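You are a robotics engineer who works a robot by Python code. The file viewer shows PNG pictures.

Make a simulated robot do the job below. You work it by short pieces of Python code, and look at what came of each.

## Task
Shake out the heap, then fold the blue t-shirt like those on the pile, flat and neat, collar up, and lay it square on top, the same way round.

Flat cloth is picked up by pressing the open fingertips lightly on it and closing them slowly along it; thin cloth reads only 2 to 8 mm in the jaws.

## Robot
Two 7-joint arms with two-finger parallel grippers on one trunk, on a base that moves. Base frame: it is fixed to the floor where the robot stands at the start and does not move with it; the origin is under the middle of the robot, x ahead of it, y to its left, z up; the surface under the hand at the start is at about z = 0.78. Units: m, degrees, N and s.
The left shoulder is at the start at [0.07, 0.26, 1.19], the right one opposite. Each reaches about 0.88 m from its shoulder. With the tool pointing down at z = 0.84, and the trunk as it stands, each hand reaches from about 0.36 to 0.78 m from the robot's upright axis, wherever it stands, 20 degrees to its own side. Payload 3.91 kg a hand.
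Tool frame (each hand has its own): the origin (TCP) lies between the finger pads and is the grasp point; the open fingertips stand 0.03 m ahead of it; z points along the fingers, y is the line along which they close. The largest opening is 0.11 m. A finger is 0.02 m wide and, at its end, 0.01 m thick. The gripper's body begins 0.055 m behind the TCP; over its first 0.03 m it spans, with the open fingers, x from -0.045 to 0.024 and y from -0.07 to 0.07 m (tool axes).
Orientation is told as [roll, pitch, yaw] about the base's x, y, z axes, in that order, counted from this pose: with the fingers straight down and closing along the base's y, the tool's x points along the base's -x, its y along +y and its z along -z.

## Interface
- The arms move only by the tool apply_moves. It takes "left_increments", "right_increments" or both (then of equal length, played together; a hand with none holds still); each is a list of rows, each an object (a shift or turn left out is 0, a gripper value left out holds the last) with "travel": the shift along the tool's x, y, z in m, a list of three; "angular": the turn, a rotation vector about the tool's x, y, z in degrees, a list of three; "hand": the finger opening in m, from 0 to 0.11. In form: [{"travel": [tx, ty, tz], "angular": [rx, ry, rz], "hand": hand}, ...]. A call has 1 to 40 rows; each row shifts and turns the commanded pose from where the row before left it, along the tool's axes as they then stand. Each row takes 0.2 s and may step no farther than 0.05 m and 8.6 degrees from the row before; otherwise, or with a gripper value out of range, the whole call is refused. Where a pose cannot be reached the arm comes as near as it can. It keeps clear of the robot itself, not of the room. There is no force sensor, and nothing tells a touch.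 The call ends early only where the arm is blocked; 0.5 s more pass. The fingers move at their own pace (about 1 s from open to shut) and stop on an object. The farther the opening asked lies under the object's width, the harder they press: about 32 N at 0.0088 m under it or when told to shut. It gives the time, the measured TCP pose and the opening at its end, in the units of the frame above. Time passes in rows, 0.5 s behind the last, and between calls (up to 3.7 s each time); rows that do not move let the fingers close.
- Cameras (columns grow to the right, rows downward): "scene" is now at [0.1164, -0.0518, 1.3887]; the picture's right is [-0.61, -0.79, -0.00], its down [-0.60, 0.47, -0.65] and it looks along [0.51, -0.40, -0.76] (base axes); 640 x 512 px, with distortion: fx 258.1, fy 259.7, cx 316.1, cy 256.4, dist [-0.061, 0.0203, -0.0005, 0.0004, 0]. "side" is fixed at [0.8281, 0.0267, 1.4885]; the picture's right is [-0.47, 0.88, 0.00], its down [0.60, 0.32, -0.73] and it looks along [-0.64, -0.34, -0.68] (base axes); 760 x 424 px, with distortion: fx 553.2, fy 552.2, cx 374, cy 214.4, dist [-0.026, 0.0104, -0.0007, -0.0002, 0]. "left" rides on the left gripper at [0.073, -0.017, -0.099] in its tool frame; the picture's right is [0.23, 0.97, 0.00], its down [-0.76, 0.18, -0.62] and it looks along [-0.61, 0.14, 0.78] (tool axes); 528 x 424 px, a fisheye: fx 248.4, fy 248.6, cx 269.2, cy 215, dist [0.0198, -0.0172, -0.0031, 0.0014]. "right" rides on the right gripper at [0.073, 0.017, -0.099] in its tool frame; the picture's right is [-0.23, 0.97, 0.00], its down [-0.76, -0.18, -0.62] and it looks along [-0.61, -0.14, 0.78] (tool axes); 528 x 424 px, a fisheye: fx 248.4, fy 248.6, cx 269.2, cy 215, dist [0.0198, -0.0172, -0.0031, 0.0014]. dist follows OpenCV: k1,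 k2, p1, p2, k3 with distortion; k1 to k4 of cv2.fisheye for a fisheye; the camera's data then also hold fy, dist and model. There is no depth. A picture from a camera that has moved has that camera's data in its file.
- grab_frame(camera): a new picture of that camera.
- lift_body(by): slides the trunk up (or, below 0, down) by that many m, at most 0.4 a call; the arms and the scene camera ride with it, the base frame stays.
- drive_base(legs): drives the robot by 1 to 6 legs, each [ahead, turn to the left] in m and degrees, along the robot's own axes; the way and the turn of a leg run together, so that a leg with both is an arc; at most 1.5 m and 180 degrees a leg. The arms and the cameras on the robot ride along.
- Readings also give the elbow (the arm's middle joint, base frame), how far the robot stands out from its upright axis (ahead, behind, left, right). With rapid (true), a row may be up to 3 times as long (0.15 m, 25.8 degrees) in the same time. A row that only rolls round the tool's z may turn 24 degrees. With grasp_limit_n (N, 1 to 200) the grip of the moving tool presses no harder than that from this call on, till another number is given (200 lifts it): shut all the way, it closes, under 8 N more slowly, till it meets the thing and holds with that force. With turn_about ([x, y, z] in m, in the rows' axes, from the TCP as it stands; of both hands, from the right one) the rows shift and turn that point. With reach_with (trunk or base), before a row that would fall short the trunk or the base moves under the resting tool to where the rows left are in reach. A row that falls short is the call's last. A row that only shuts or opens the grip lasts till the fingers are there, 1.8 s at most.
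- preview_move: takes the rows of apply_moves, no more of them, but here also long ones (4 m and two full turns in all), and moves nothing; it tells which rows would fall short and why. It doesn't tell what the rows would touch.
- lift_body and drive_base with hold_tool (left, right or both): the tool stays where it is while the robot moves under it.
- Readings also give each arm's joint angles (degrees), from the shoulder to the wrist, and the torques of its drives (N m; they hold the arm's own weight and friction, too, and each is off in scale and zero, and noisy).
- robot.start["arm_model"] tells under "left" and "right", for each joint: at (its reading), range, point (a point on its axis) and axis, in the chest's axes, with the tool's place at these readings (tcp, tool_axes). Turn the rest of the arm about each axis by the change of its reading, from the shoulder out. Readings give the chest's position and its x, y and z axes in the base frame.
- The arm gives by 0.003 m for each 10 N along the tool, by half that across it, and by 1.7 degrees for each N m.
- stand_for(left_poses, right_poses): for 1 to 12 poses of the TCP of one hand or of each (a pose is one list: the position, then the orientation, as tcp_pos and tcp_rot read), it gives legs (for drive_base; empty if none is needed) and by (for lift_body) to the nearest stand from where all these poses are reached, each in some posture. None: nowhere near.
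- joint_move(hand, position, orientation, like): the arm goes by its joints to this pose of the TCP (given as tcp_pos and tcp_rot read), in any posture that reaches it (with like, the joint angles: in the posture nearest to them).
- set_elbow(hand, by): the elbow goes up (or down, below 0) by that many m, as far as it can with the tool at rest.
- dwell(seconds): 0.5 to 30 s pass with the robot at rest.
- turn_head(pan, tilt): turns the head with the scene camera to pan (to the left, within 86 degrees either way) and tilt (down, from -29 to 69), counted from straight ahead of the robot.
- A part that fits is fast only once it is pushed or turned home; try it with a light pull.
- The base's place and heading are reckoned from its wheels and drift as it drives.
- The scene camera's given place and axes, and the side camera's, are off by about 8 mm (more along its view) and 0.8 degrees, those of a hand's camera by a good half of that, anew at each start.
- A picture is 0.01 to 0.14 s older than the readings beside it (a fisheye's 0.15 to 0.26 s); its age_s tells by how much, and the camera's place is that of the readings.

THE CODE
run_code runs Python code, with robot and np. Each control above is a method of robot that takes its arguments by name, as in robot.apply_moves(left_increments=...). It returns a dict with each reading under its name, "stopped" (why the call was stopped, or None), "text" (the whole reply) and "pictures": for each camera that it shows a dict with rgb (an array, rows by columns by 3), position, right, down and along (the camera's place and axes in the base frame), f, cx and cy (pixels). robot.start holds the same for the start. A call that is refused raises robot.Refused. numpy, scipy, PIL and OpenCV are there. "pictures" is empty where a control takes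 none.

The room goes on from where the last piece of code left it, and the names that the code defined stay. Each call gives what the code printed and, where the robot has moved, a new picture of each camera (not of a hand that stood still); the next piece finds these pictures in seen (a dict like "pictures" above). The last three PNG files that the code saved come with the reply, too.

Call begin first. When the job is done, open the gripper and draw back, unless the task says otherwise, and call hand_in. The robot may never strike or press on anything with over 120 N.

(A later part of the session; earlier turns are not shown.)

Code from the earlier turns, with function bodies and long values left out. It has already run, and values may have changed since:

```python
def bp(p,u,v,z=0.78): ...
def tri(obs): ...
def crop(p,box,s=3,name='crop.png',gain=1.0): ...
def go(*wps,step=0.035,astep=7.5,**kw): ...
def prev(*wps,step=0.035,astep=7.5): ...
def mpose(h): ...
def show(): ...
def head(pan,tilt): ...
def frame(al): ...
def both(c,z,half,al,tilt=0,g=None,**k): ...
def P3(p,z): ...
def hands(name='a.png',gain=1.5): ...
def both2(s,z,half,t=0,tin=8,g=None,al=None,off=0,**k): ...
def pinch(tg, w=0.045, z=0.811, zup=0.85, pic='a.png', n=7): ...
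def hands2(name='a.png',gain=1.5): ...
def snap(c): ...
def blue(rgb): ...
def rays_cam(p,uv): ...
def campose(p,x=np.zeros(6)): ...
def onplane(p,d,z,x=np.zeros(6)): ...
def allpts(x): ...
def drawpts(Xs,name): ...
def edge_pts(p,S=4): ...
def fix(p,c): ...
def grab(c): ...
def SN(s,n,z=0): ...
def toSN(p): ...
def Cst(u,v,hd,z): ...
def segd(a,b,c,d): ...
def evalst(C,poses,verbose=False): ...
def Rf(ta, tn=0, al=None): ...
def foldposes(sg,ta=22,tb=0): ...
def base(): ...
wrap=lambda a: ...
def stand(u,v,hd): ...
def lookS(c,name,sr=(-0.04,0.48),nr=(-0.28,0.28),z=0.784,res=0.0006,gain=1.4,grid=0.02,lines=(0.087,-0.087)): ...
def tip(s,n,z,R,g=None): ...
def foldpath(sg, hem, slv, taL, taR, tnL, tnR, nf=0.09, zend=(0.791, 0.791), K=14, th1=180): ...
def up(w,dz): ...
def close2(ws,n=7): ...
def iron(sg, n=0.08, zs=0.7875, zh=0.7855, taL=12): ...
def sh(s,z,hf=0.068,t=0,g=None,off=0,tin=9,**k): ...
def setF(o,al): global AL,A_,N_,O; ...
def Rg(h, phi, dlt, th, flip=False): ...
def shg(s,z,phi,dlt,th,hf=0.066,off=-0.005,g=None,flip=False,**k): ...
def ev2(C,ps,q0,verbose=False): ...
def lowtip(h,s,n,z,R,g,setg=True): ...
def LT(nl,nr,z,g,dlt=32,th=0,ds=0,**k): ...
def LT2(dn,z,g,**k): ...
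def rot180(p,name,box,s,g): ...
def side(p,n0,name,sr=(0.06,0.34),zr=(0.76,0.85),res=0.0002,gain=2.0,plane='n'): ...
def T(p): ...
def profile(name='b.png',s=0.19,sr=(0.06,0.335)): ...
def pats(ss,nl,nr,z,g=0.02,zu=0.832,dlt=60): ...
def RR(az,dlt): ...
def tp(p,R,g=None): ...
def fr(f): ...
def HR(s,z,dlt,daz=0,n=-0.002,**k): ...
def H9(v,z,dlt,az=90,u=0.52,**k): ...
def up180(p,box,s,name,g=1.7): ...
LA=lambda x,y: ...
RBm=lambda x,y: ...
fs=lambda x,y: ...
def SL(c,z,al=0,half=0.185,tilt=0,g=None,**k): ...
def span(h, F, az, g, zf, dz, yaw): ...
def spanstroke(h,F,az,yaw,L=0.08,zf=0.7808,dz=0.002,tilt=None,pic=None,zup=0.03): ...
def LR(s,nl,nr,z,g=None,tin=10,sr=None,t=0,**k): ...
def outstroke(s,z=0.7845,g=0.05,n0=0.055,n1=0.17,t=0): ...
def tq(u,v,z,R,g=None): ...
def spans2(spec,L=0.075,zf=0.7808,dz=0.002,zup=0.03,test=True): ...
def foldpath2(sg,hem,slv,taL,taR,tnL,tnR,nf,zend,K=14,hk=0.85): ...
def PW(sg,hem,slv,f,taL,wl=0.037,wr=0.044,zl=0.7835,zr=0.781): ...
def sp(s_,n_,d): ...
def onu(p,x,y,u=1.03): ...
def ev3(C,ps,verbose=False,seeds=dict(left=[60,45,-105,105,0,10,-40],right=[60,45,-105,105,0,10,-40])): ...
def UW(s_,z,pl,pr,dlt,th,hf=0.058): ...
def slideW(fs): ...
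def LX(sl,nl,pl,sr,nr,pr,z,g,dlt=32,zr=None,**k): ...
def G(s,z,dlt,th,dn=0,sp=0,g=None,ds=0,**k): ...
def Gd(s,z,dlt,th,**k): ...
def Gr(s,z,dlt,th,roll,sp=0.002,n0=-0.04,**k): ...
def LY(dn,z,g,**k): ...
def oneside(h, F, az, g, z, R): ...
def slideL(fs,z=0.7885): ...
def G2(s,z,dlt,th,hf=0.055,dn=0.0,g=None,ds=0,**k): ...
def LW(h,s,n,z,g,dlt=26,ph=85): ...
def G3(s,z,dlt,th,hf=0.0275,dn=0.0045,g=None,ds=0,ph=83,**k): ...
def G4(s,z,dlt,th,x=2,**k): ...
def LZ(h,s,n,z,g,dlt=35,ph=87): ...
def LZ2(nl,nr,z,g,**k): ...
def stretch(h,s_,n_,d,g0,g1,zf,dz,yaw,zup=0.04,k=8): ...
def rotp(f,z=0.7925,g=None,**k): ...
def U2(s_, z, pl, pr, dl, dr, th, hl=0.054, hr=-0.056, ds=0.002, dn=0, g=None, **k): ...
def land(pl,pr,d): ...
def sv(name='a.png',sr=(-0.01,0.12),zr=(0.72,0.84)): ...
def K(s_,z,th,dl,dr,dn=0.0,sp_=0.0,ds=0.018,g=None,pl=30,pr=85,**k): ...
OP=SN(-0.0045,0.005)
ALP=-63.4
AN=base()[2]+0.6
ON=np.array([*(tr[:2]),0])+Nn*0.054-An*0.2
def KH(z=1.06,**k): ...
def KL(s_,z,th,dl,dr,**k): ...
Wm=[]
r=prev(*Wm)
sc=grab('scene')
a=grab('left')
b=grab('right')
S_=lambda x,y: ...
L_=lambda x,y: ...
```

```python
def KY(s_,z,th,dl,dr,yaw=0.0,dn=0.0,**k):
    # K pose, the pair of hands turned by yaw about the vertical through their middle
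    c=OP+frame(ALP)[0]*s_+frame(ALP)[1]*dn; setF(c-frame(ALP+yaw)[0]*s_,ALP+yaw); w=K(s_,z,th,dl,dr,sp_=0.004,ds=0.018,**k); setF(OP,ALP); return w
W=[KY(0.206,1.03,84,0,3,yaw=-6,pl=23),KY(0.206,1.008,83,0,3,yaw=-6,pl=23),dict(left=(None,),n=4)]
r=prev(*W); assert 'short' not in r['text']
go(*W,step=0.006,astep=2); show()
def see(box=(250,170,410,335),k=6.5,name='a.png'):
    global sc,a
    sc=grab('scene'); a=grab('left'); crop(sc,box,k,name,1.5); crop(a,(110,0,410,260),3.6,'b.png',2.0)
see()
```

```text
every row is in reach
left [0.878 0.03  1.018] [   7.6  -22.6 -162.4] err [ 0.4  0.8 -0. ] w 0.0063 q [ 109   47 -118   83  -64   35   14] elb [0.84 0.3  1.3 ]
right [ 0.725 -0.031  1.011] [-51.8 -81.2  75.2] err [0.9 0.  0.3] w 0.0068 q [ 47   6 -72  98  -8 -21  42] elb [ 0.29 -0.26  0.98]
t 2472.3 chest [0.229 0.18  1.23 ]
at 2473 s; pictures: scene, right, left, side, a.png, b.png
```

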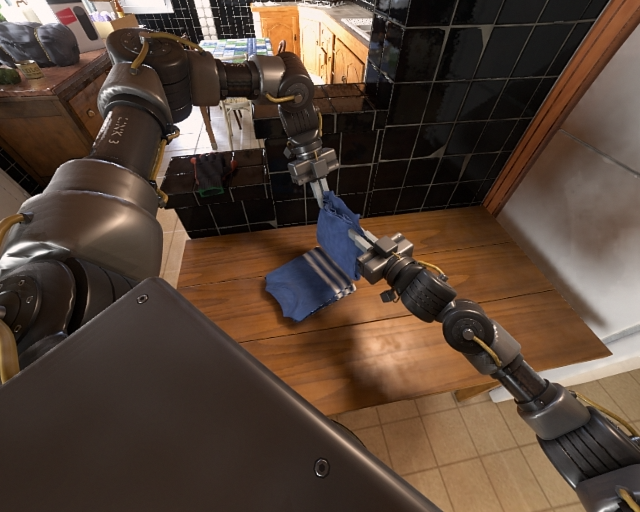

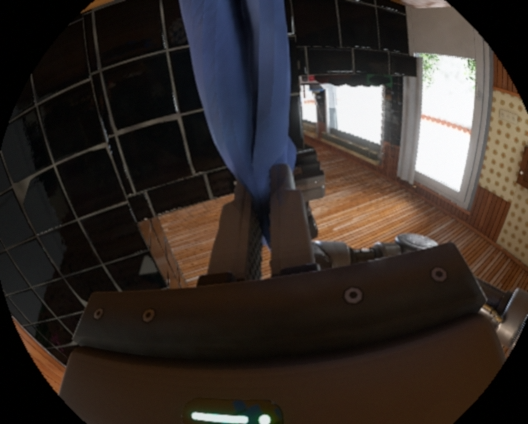

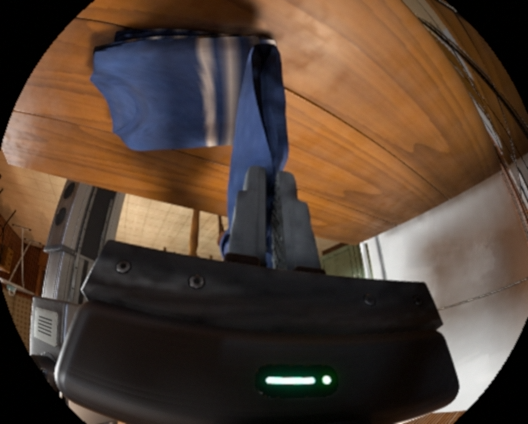

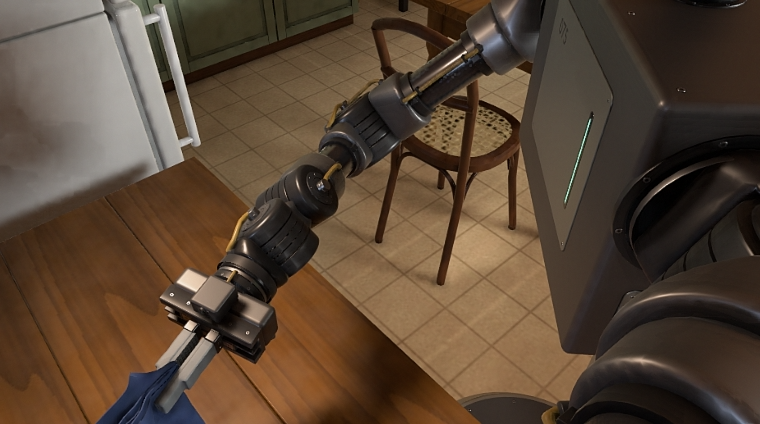

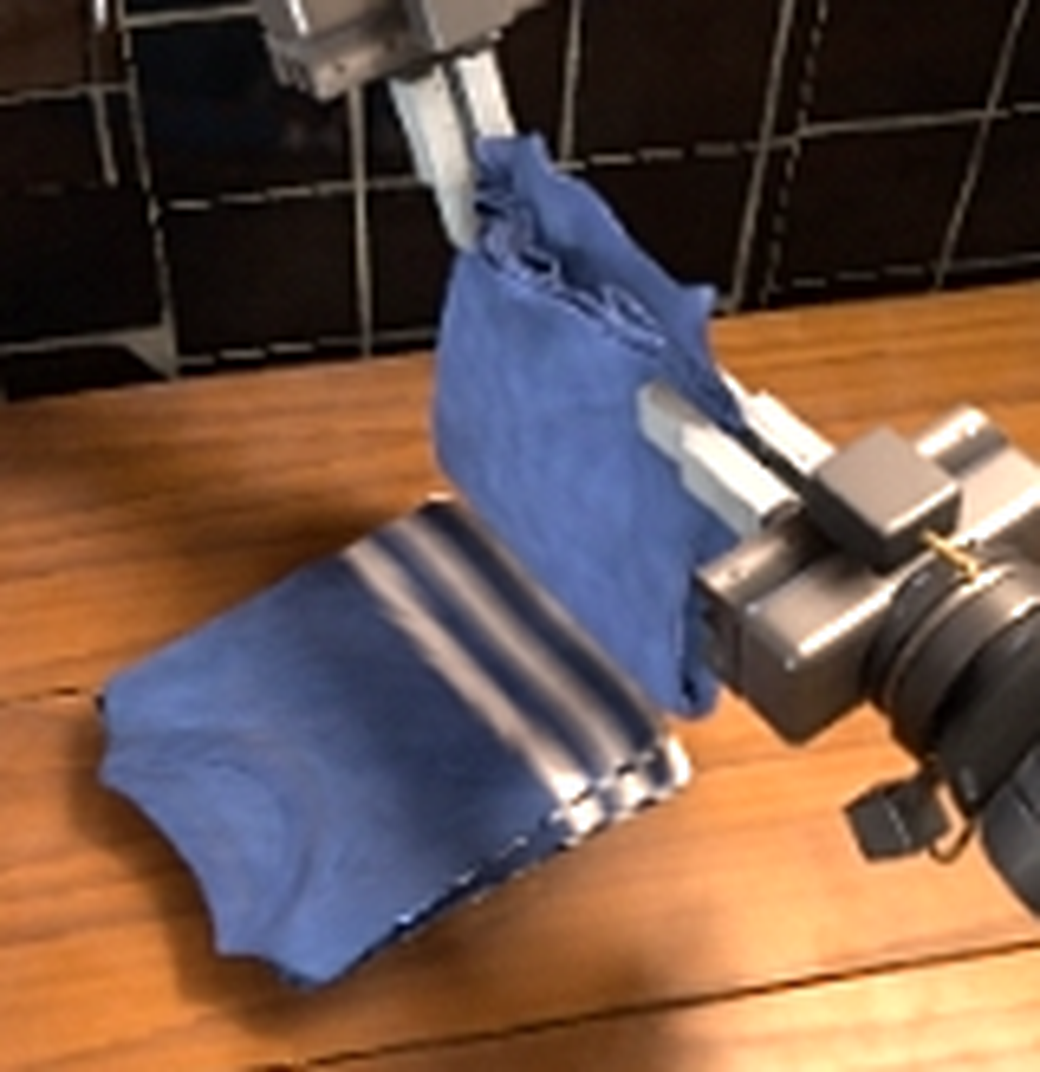

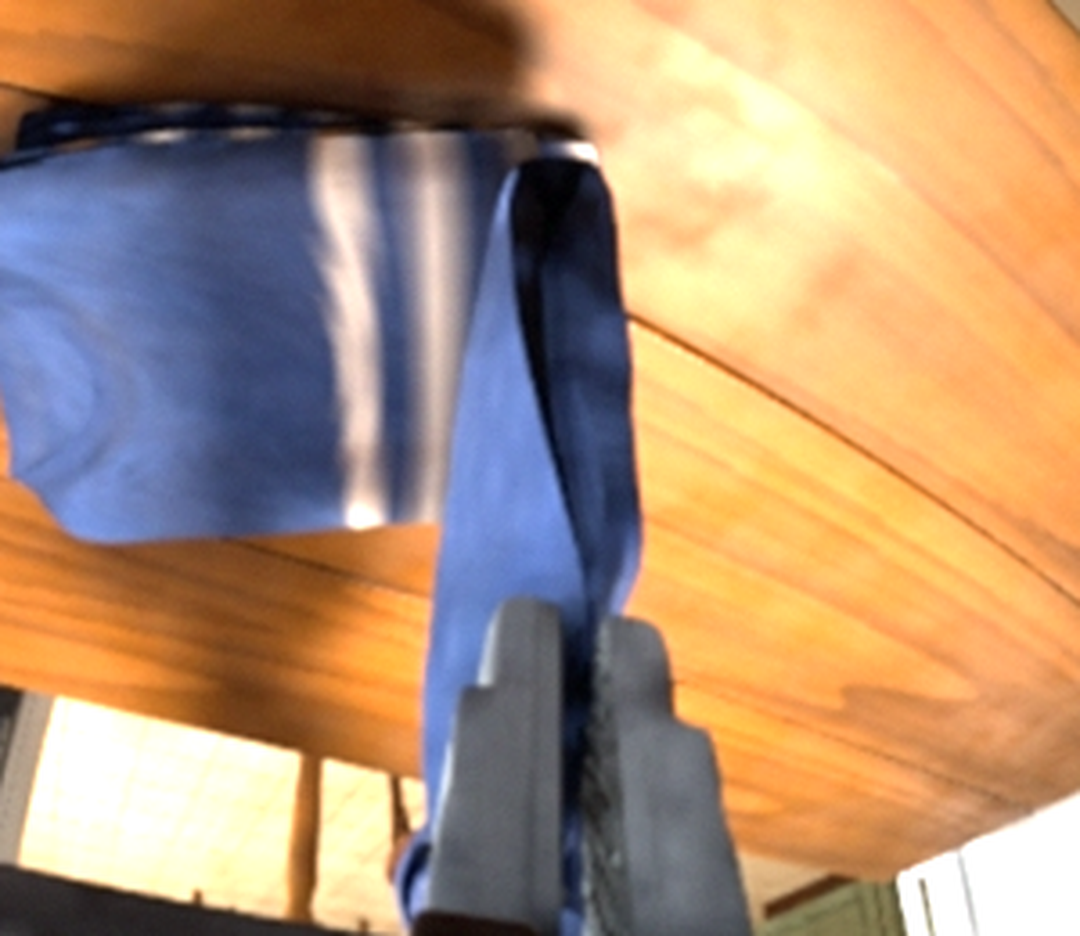

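```python
W=[KY(0.200,1.004,83,0,3,yaw=-6.5,pl=23),KY(0.198,0.993,82,0,3,yaw=-6.5,pl=23),dict(left=(None,),n=2)]
W2=[KY(0.178,0.985,78,0,3,yaw=-5.5,pl=25),KY(0.152,0.974,72,1,4,yaw=-4,pl=27),dict(left=(None,),n=2)]
r=prev(*W,*W2); assert 'short' not in r['text']
go(*W,step=0.004,astep=2); see(name='c.png')
go(*W2,step=0.006,astep=2.5); show(); see()
```

```text
every row is in reach
left [0.853 0.081 0.981] [  18.9  -25.4 -166.5] err [-0.2 -0.8 -1.5] w 0.0063 q [ 104   63 -116   99  -53   26   14] elb [0.83 0.41 1.27]
right [0.702 0.014 0.978] [-70.2 -71.1  95.6] err [ 0.8 -1.1  0.6] w 0.0068 q [ 43   5 -78  99  -2 -22  26] elb [ 0.27 -0.24  0.96]
t 2477.0 chest [0.229 0.179 1.234]
at 2478 s; pictures: scene, right, left, side, c.png, a.png, b.png
```

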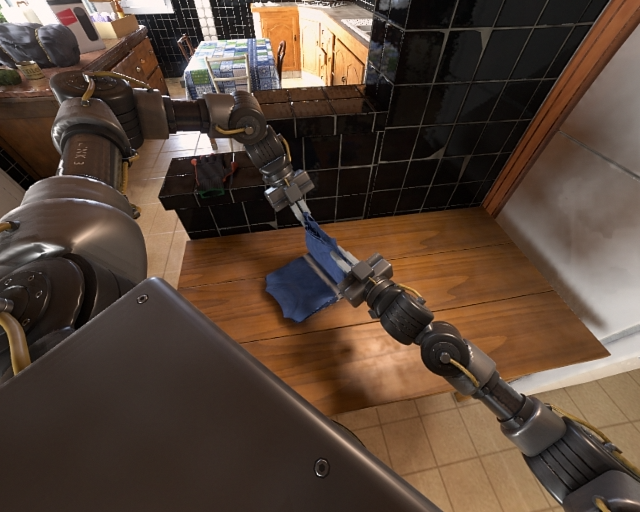

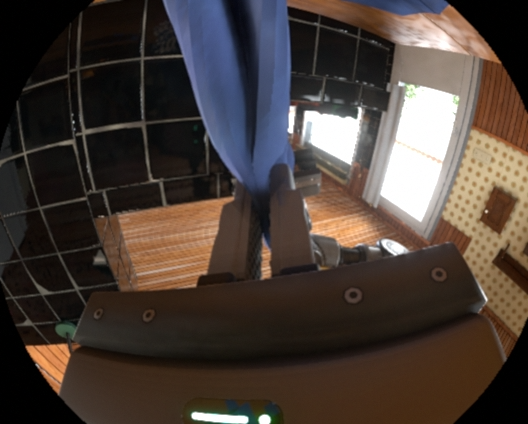

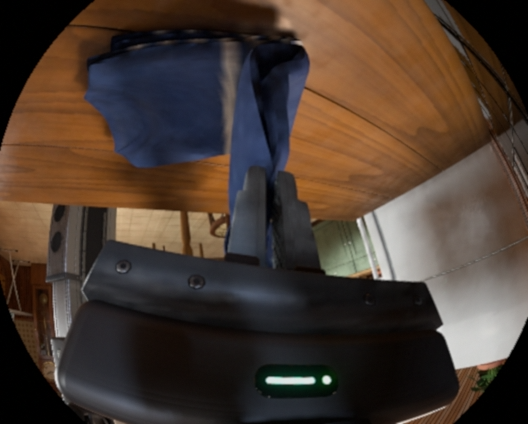

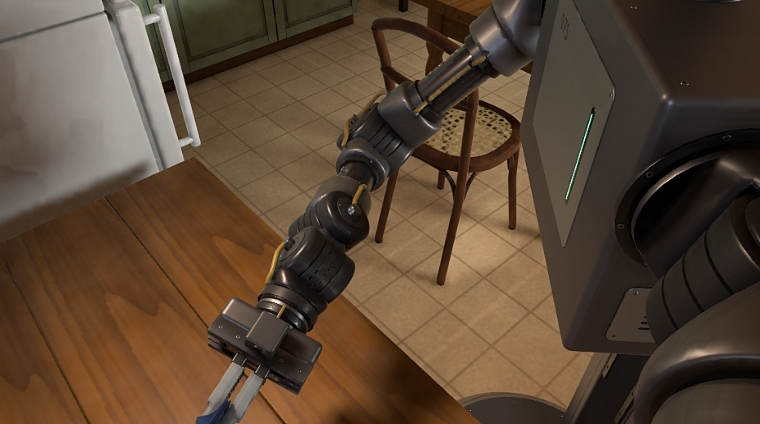

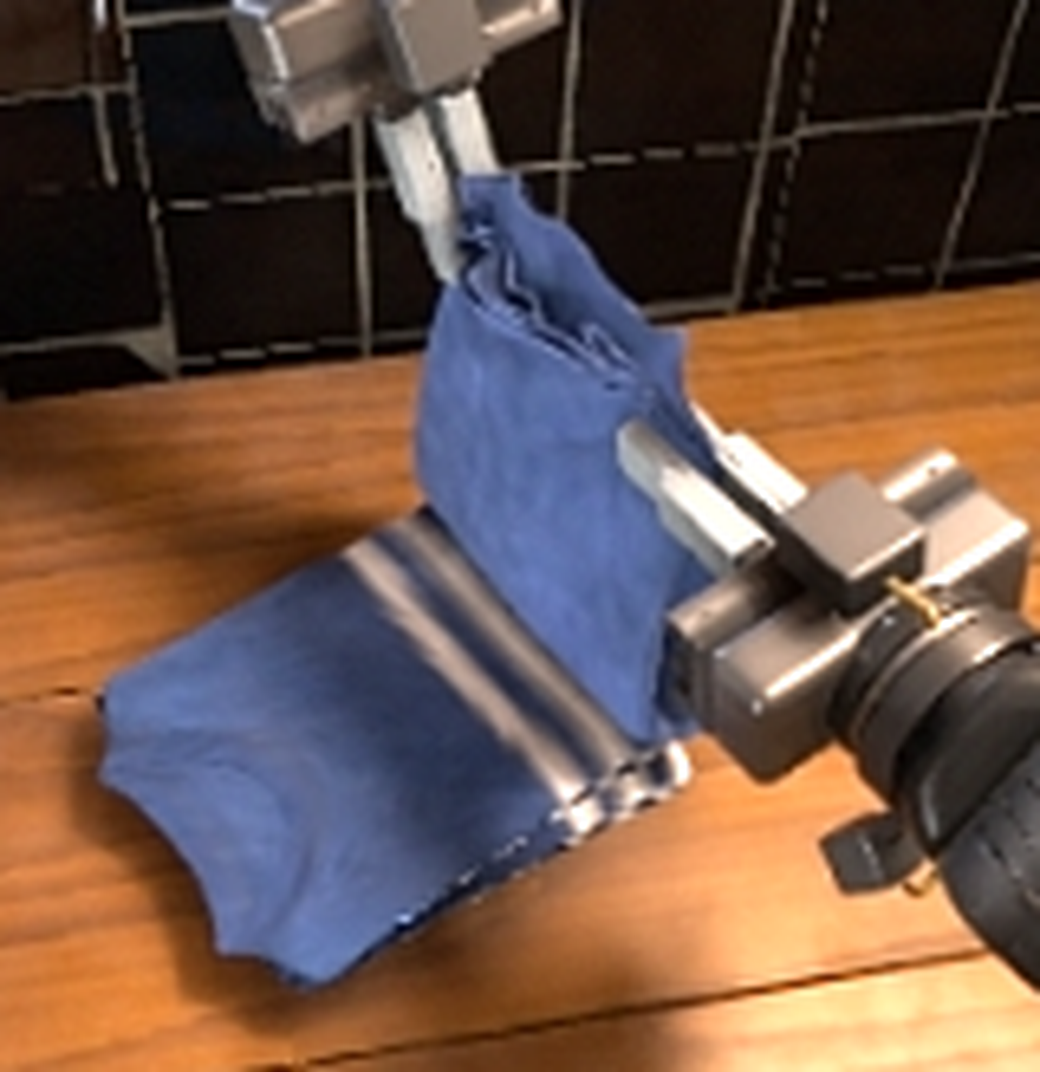

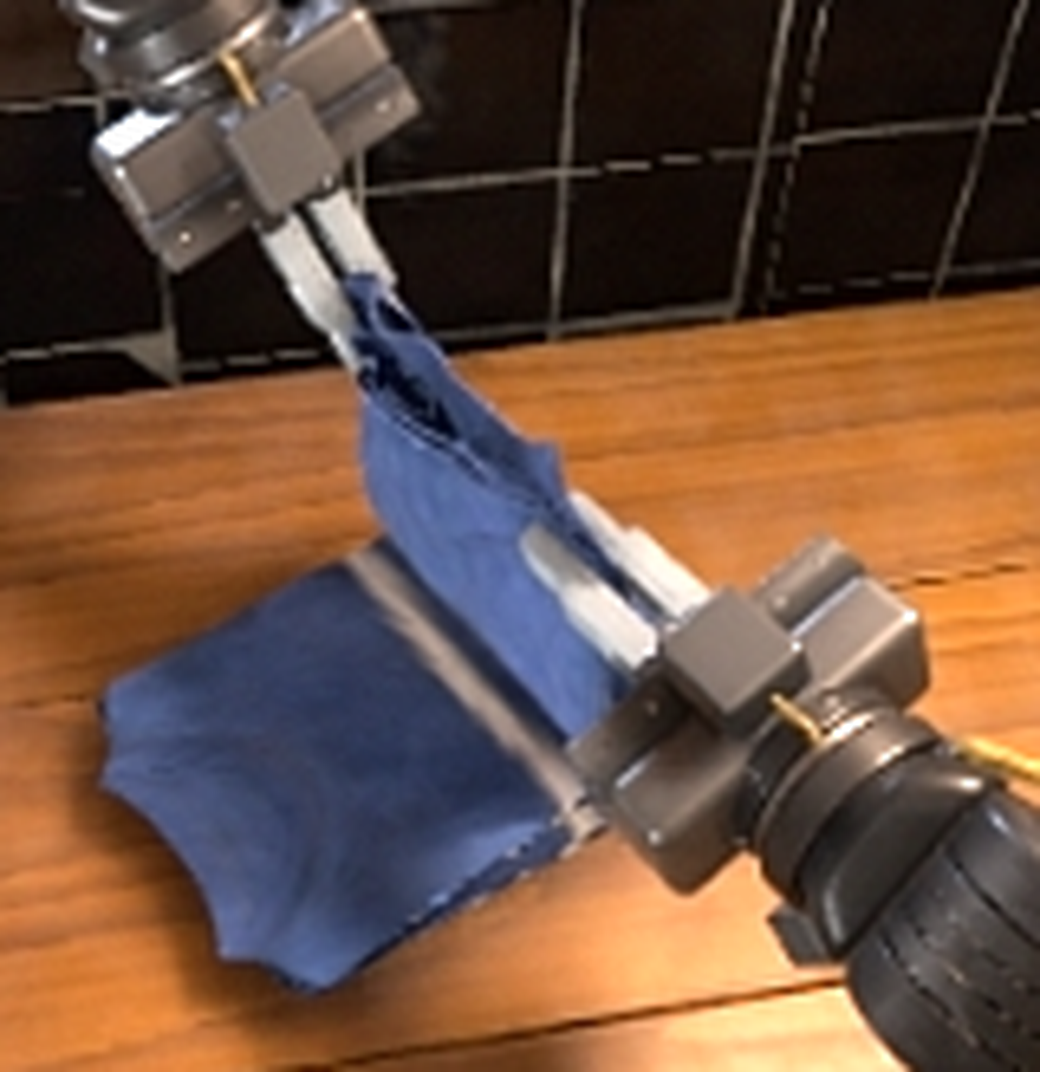

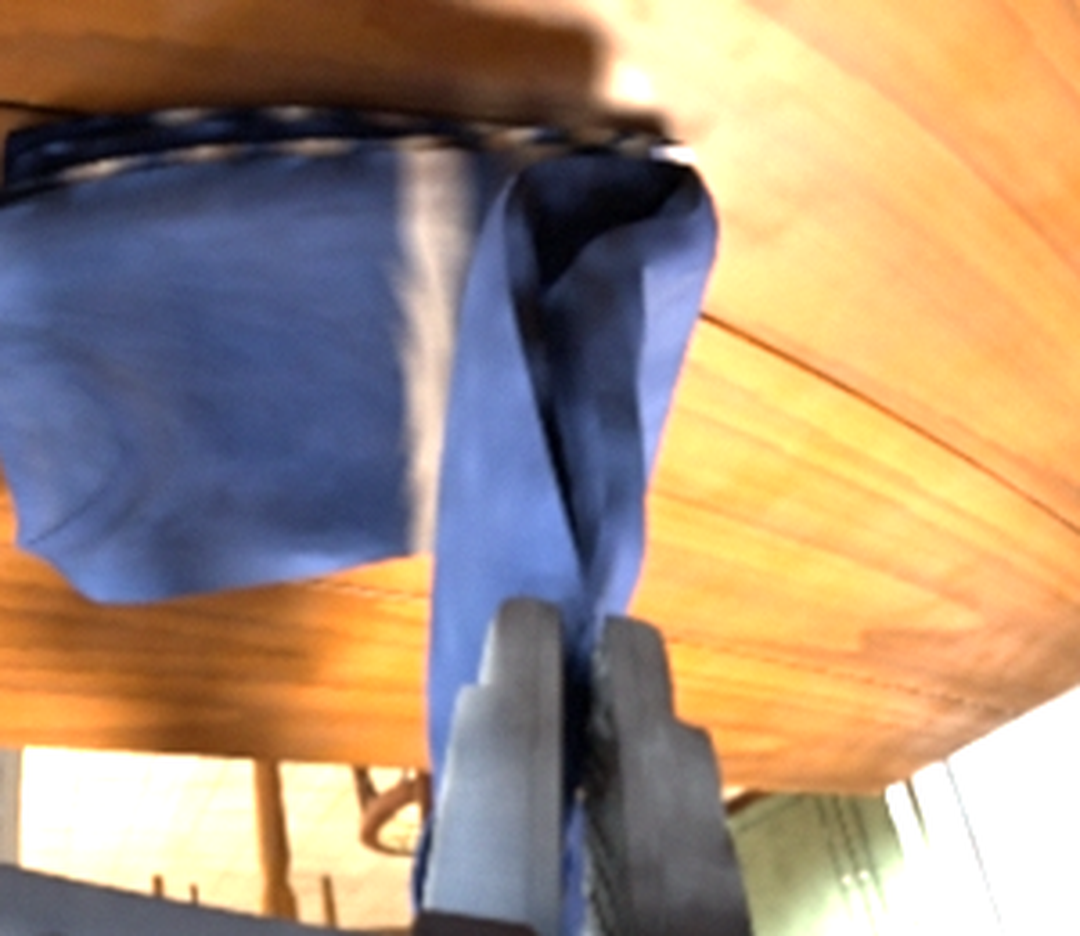

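```python
W=[KY(0.128,0.962,65,2,6,yaw=-3,pl=29),KY(0.106,0.945,57,3,8,yaw=-2,pl=30),KY(0.086,0.925,47,5,11,yaw=-1,pl=30),KY(0.069,0.902,37,7,14,yaw=0,pl=30),dict(left=(None,),n=2)]
r=prev(*W); assert 'short' not in r['text']
go(*W,step=0.007,astep=2.5); show(); see()
lookS(sc,'c.png',sr=(-0.05,0.29),nr=(-0.14,0.14),res=0.0004,z=0.83)
```

```text
every row is in reach
left [0.815 0.164 0.909] [  49.7  -17.4 -177.9] err [ 0.7  0.6 -0.6] w 0.0063 q [  85   87 -120  113  -15   17  -10] elb [0.76 0.54 1.21]
right [0.668 0.083 0.91 ] [-71.9 -36.4 109.8] err [ 0.5 -0.4  0.4] w 0.0068 q [ 46   3 -92  99   1 -26  -4] elb [ 0.29 -0.24  0.96]
t 2488.1 chest [0.23  0.181 1.228]
at 2488 s; pictures: scene, right, left, side, a.png, b.png, c.png
```

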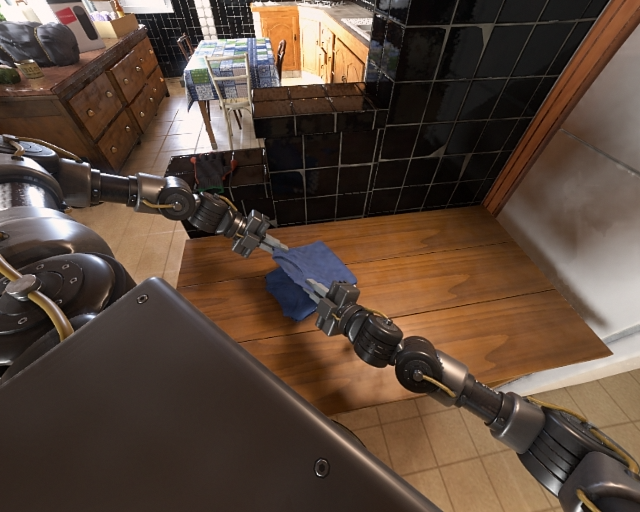

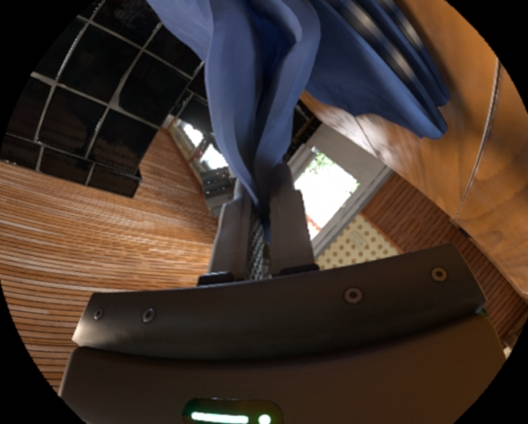

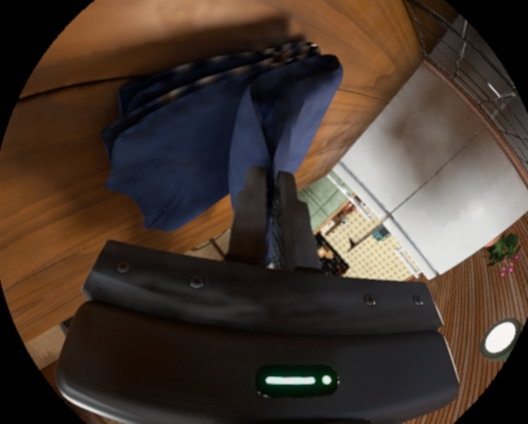

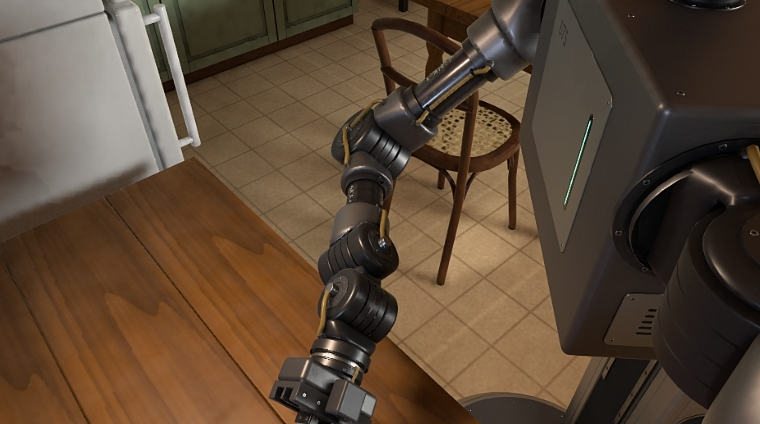

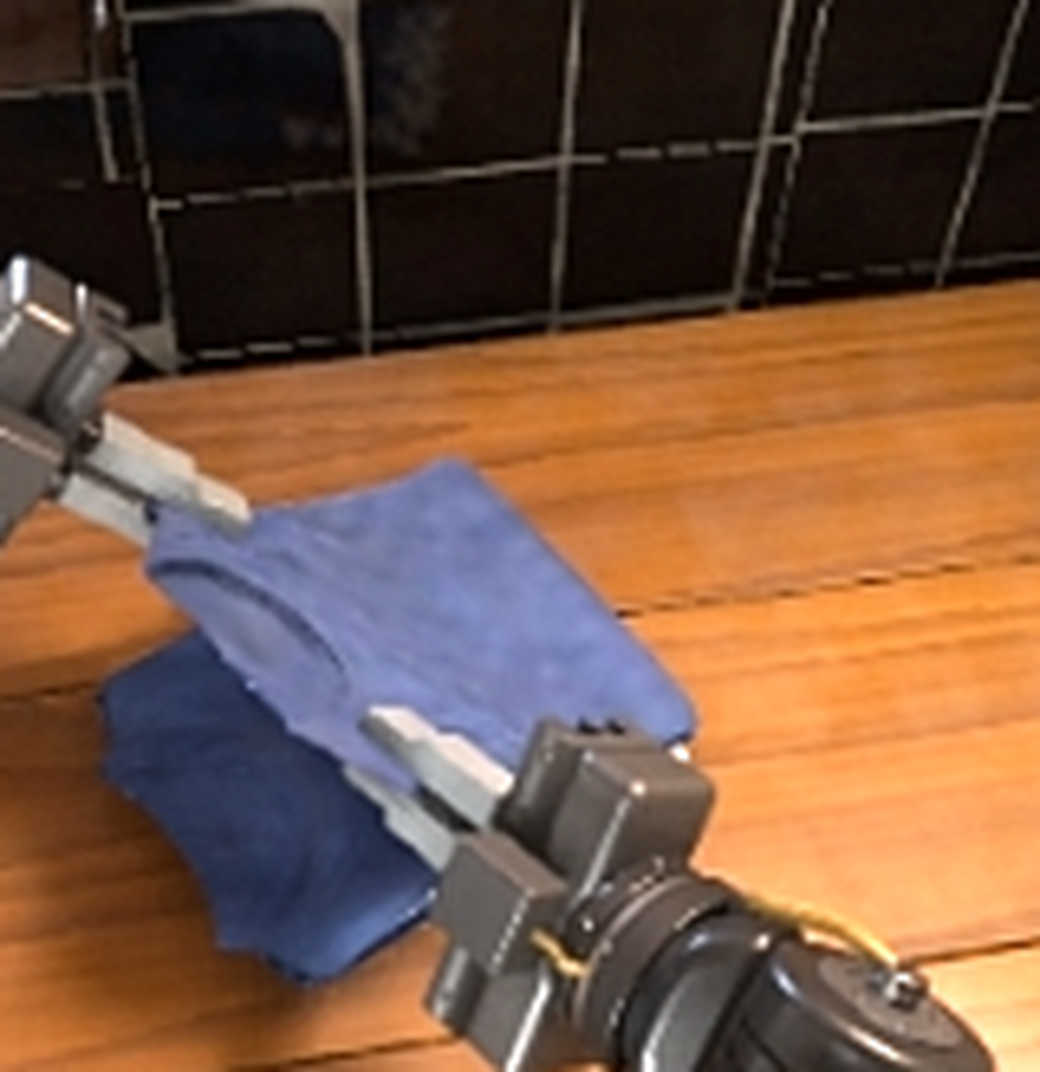

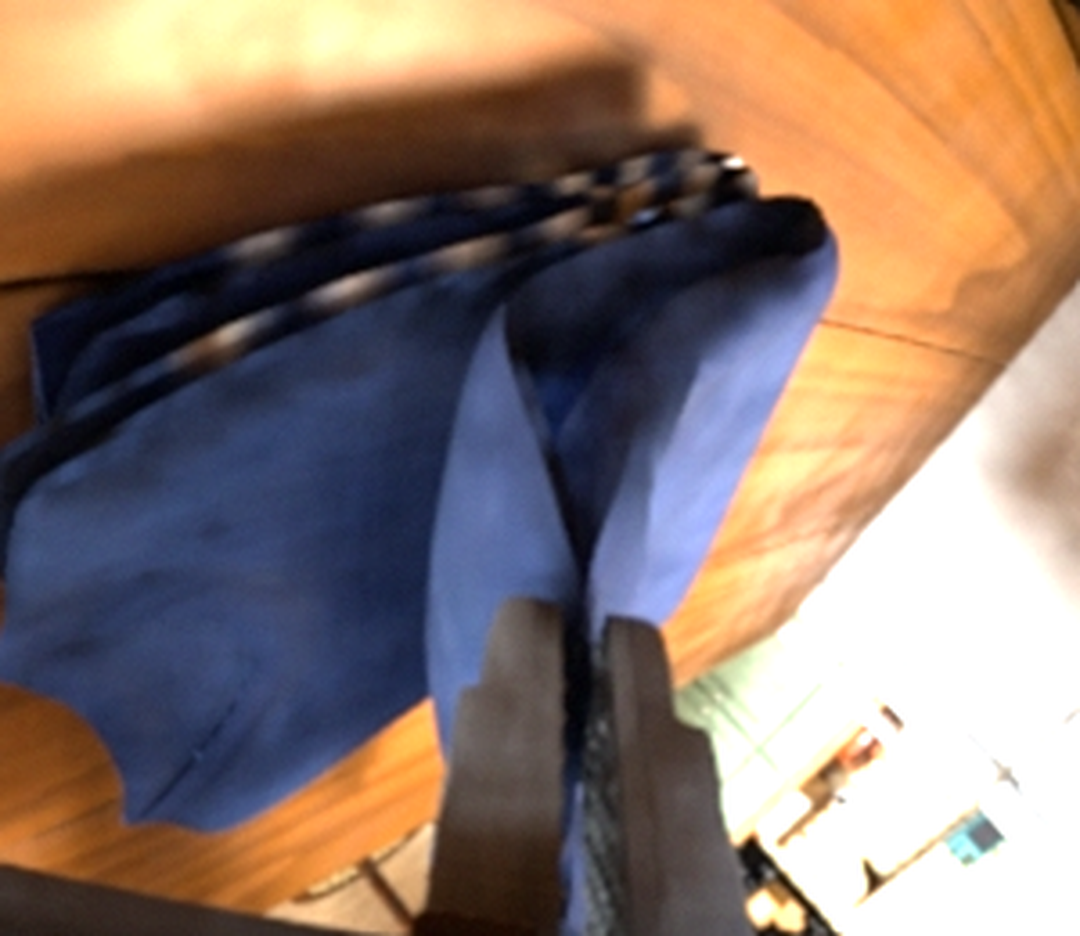

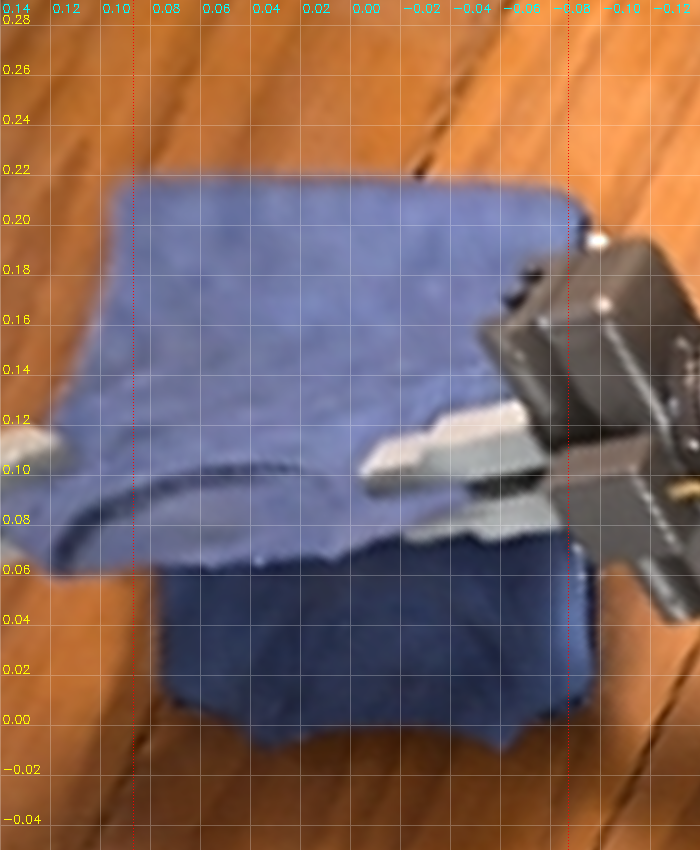

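```python
W=[KY(0.055,0.878,25,11,17),KY(0.045,0.856,13,15,20),KY(0.039,0.838,3,19,22),dict(left=(None,),n=3)]
r=prev(*W); assert 'short' not in r['text']
go(*W,step=0.006,astep=2.5); show(); see()
lookS(sc,'c.png',sr=(-0.05,0.27),nr=(-0.14,0.14),res=0.0004,z=0.835)
for h in ('left','right'):
    p,R=mpose(h); print(h,toSN(p+R[:,2]*0.03),(p+R[:,2]*0.03)[2])
```

```text
every row is in reach
left [0.798 0.193 0.846] [ 68.2  -1.7 176.7] err [-0.9  1.5 -2.2] w 0.0063 q [  53   81 -119  104   30   24  -31] elb [0.77 0.53 1.17]
right [0.652 0.113 0.849] [-67.4  -2.9 111.3] err [-1.5 -1.5 -0.2] w 0.0068 q [  46   -3 -106   95   15  -38  -37] elb [ 0.32 -0.21  0.96]
t 2491.8 chest [0.228 0.181 1.231]
left [0.055 0.069] 0.8347638685473371
right [ 0.04  -0.056] 0.8375859046715293
at 2492 s; pictures: scene, right, left, side, a.png, b.png, c.png
```

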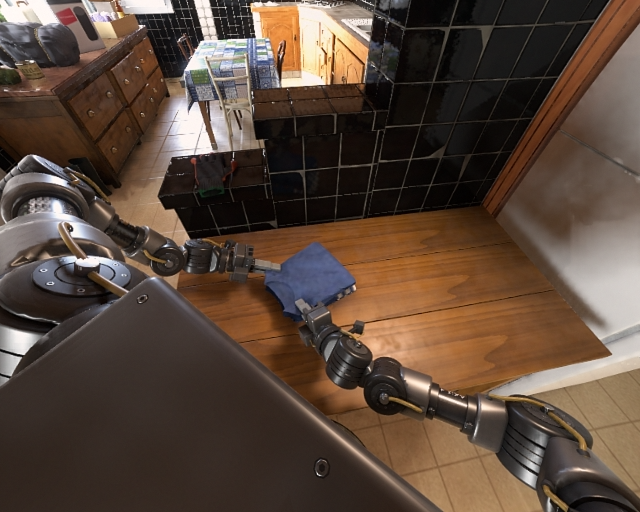

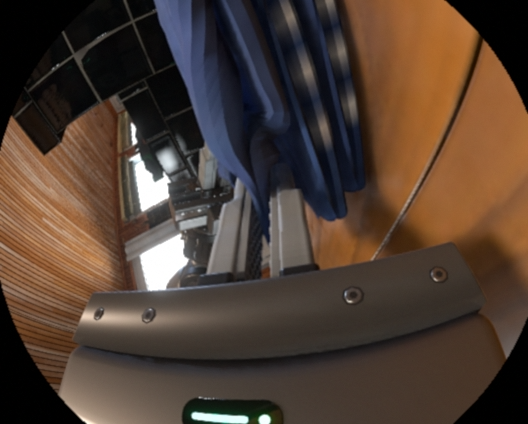

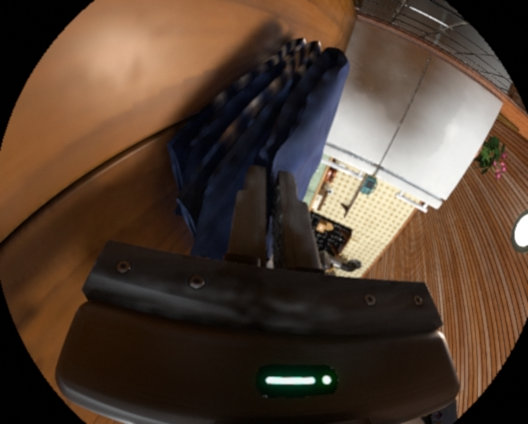

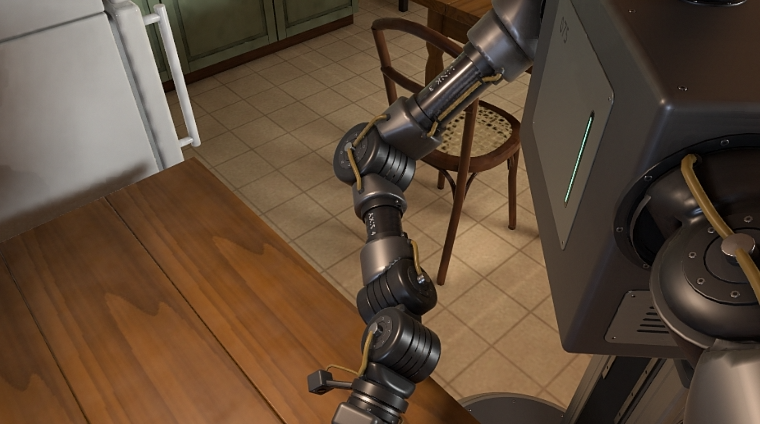

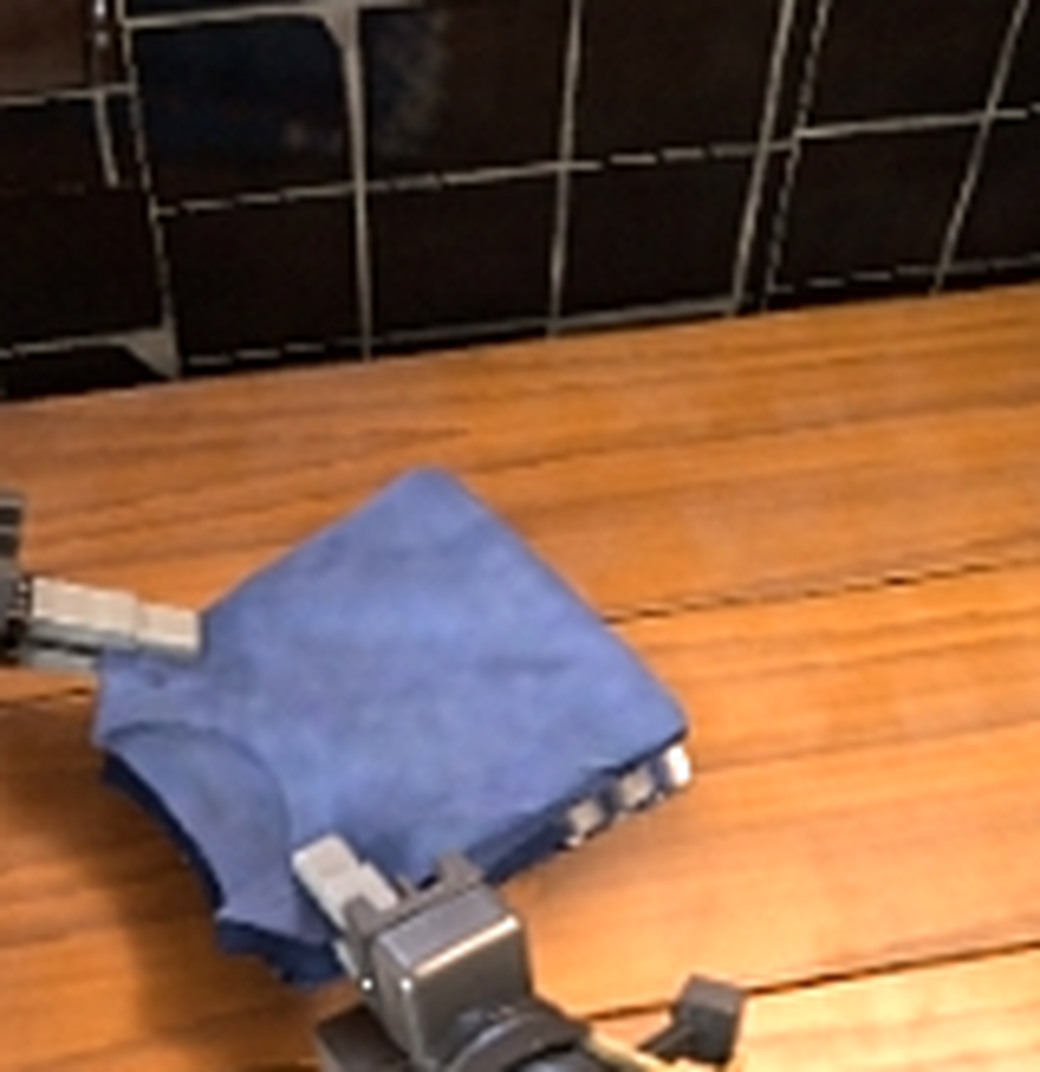

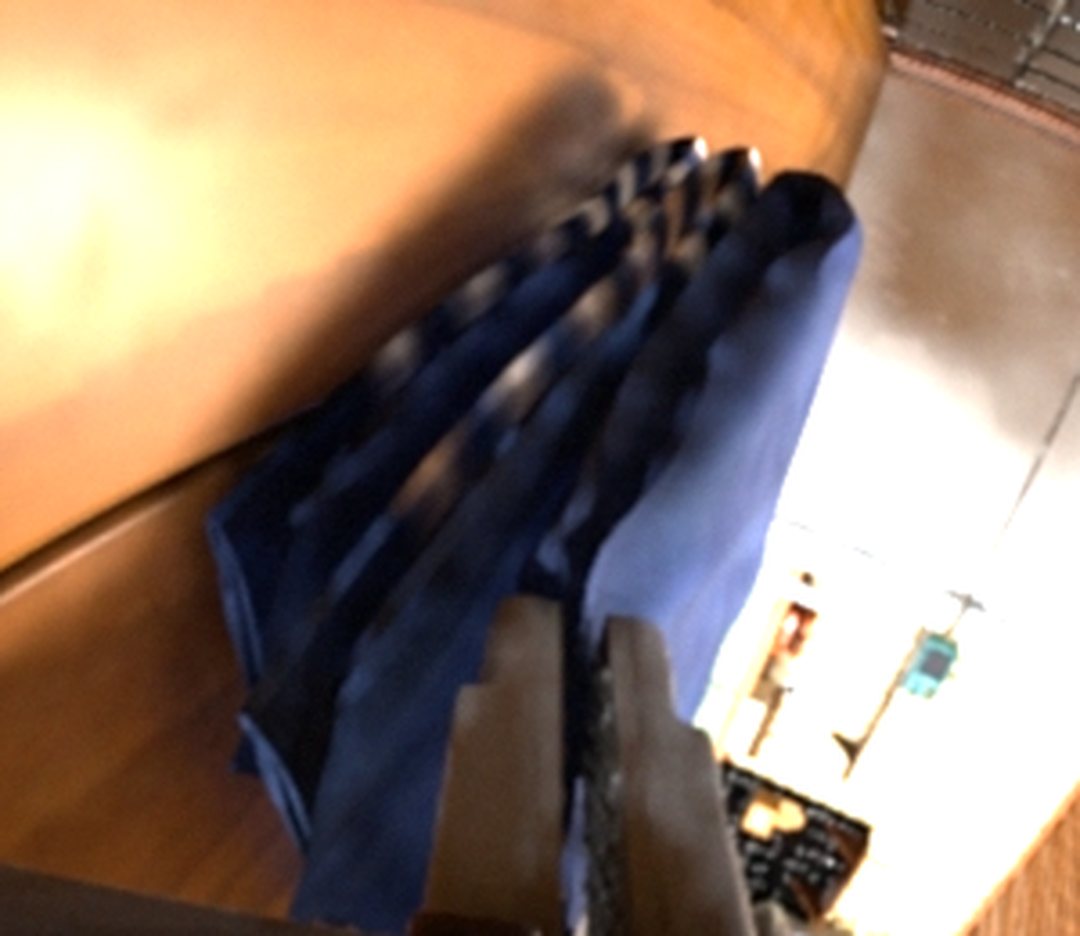

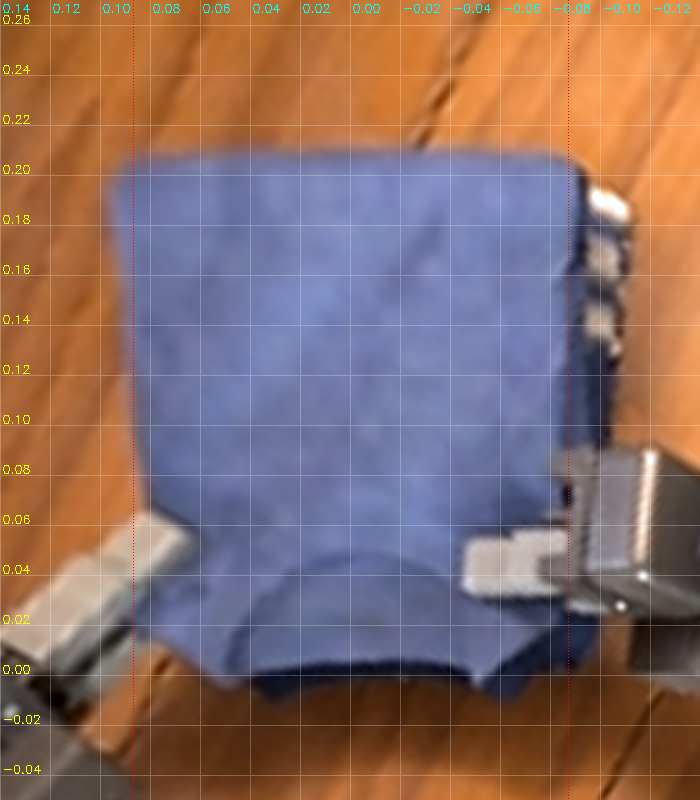

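```python
go(KY(0.038,0.833,1,19,22),dict(left=(None,),n=1),step=0.003); show()
Rl=Rg('left',30,19,0); Rr=Rg('right',85,22,0)
def RL(d,z,g,**k):
    return dict(left=lowtip('left',0.056-0.866*d,0.0695+0.5*d,z,Rl,g),right=lowtip('right',0.038-0.087*d*0.85,-0.055-d*0.85,z,Rr,g),**k)
W=[RL(0,0.830,0.011),RL(0,0.830,0.017),RL(0,0.830,0.024),dict(left=(None,),n=3)]
W2=[RL(0.02,0.8295,0.024,step=0.004),RL(0.055,0.829,0.024,step=0.004),RL(0.085,0.832,0.024,step=0.007),dict(left=(None,),n=2)]
r=prev(*W,*W2); assert 'short' not in r['text']
go(*W); show(); hands('c.png',2.2)
go(*W2); show(); see()
```

```text
left [0.797 0.194 0.843] [ 70.3  -0.7 176.7] err [-1.5  1.2  0.1] w 0.0063 q [  50   80 -120  102   35   25  -31] elb [0.77 0.53 1.16]
right [0.653 0.114 0.844] [-68.   -0.5 111.3] err [ 0.6 -1.9  0. ] w 0.0068 q [  46   -4 -108   94   18  -38  -40] elb [ 0.31 -0.2   0.96]
t 2492.7 chest [0.228 0.181 1.231]
every row is in reach
left [0.8   0.19  0.851] [ 70.9  -0.1 176.6] err [ 1.1  0.7 -0.6] w 0.0237 q [  51   81 -119  103   34   25  -31] elb [0.77 0.53 1.16]
right [0.656 0.116 0.853] [-68.    0.3 111.5] err [-0.4 -1.   0.5] w 0.0239 q [  46   -4 -107   94   17  -40  -40] elb [ 0.32 -0.2   0.96]
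t 2494.1 chest [0.228 0.181 1.231]
left [0.804 0.276 0.851] [ 70.9  -0.1 176.6] err [ 0.4  1.7 -1.9] w 0.0239 q [  45   87 -120   98   43   36  -29] elb [0.75 0.56 1.18]
right [0.588 0.087 0.855] [-68.    0.3 111.5] err [-0.5 -3.1  0.2] w 0.0239 q [  45    5 -112  108   26  -43  -49] elb [ 0.27 -0.24  0.95]
t 2498.6 chest [0.229 0.181 1.228]
at 2499 s; pictures: scene, right, left, side, c.png, a.png, b.png
```

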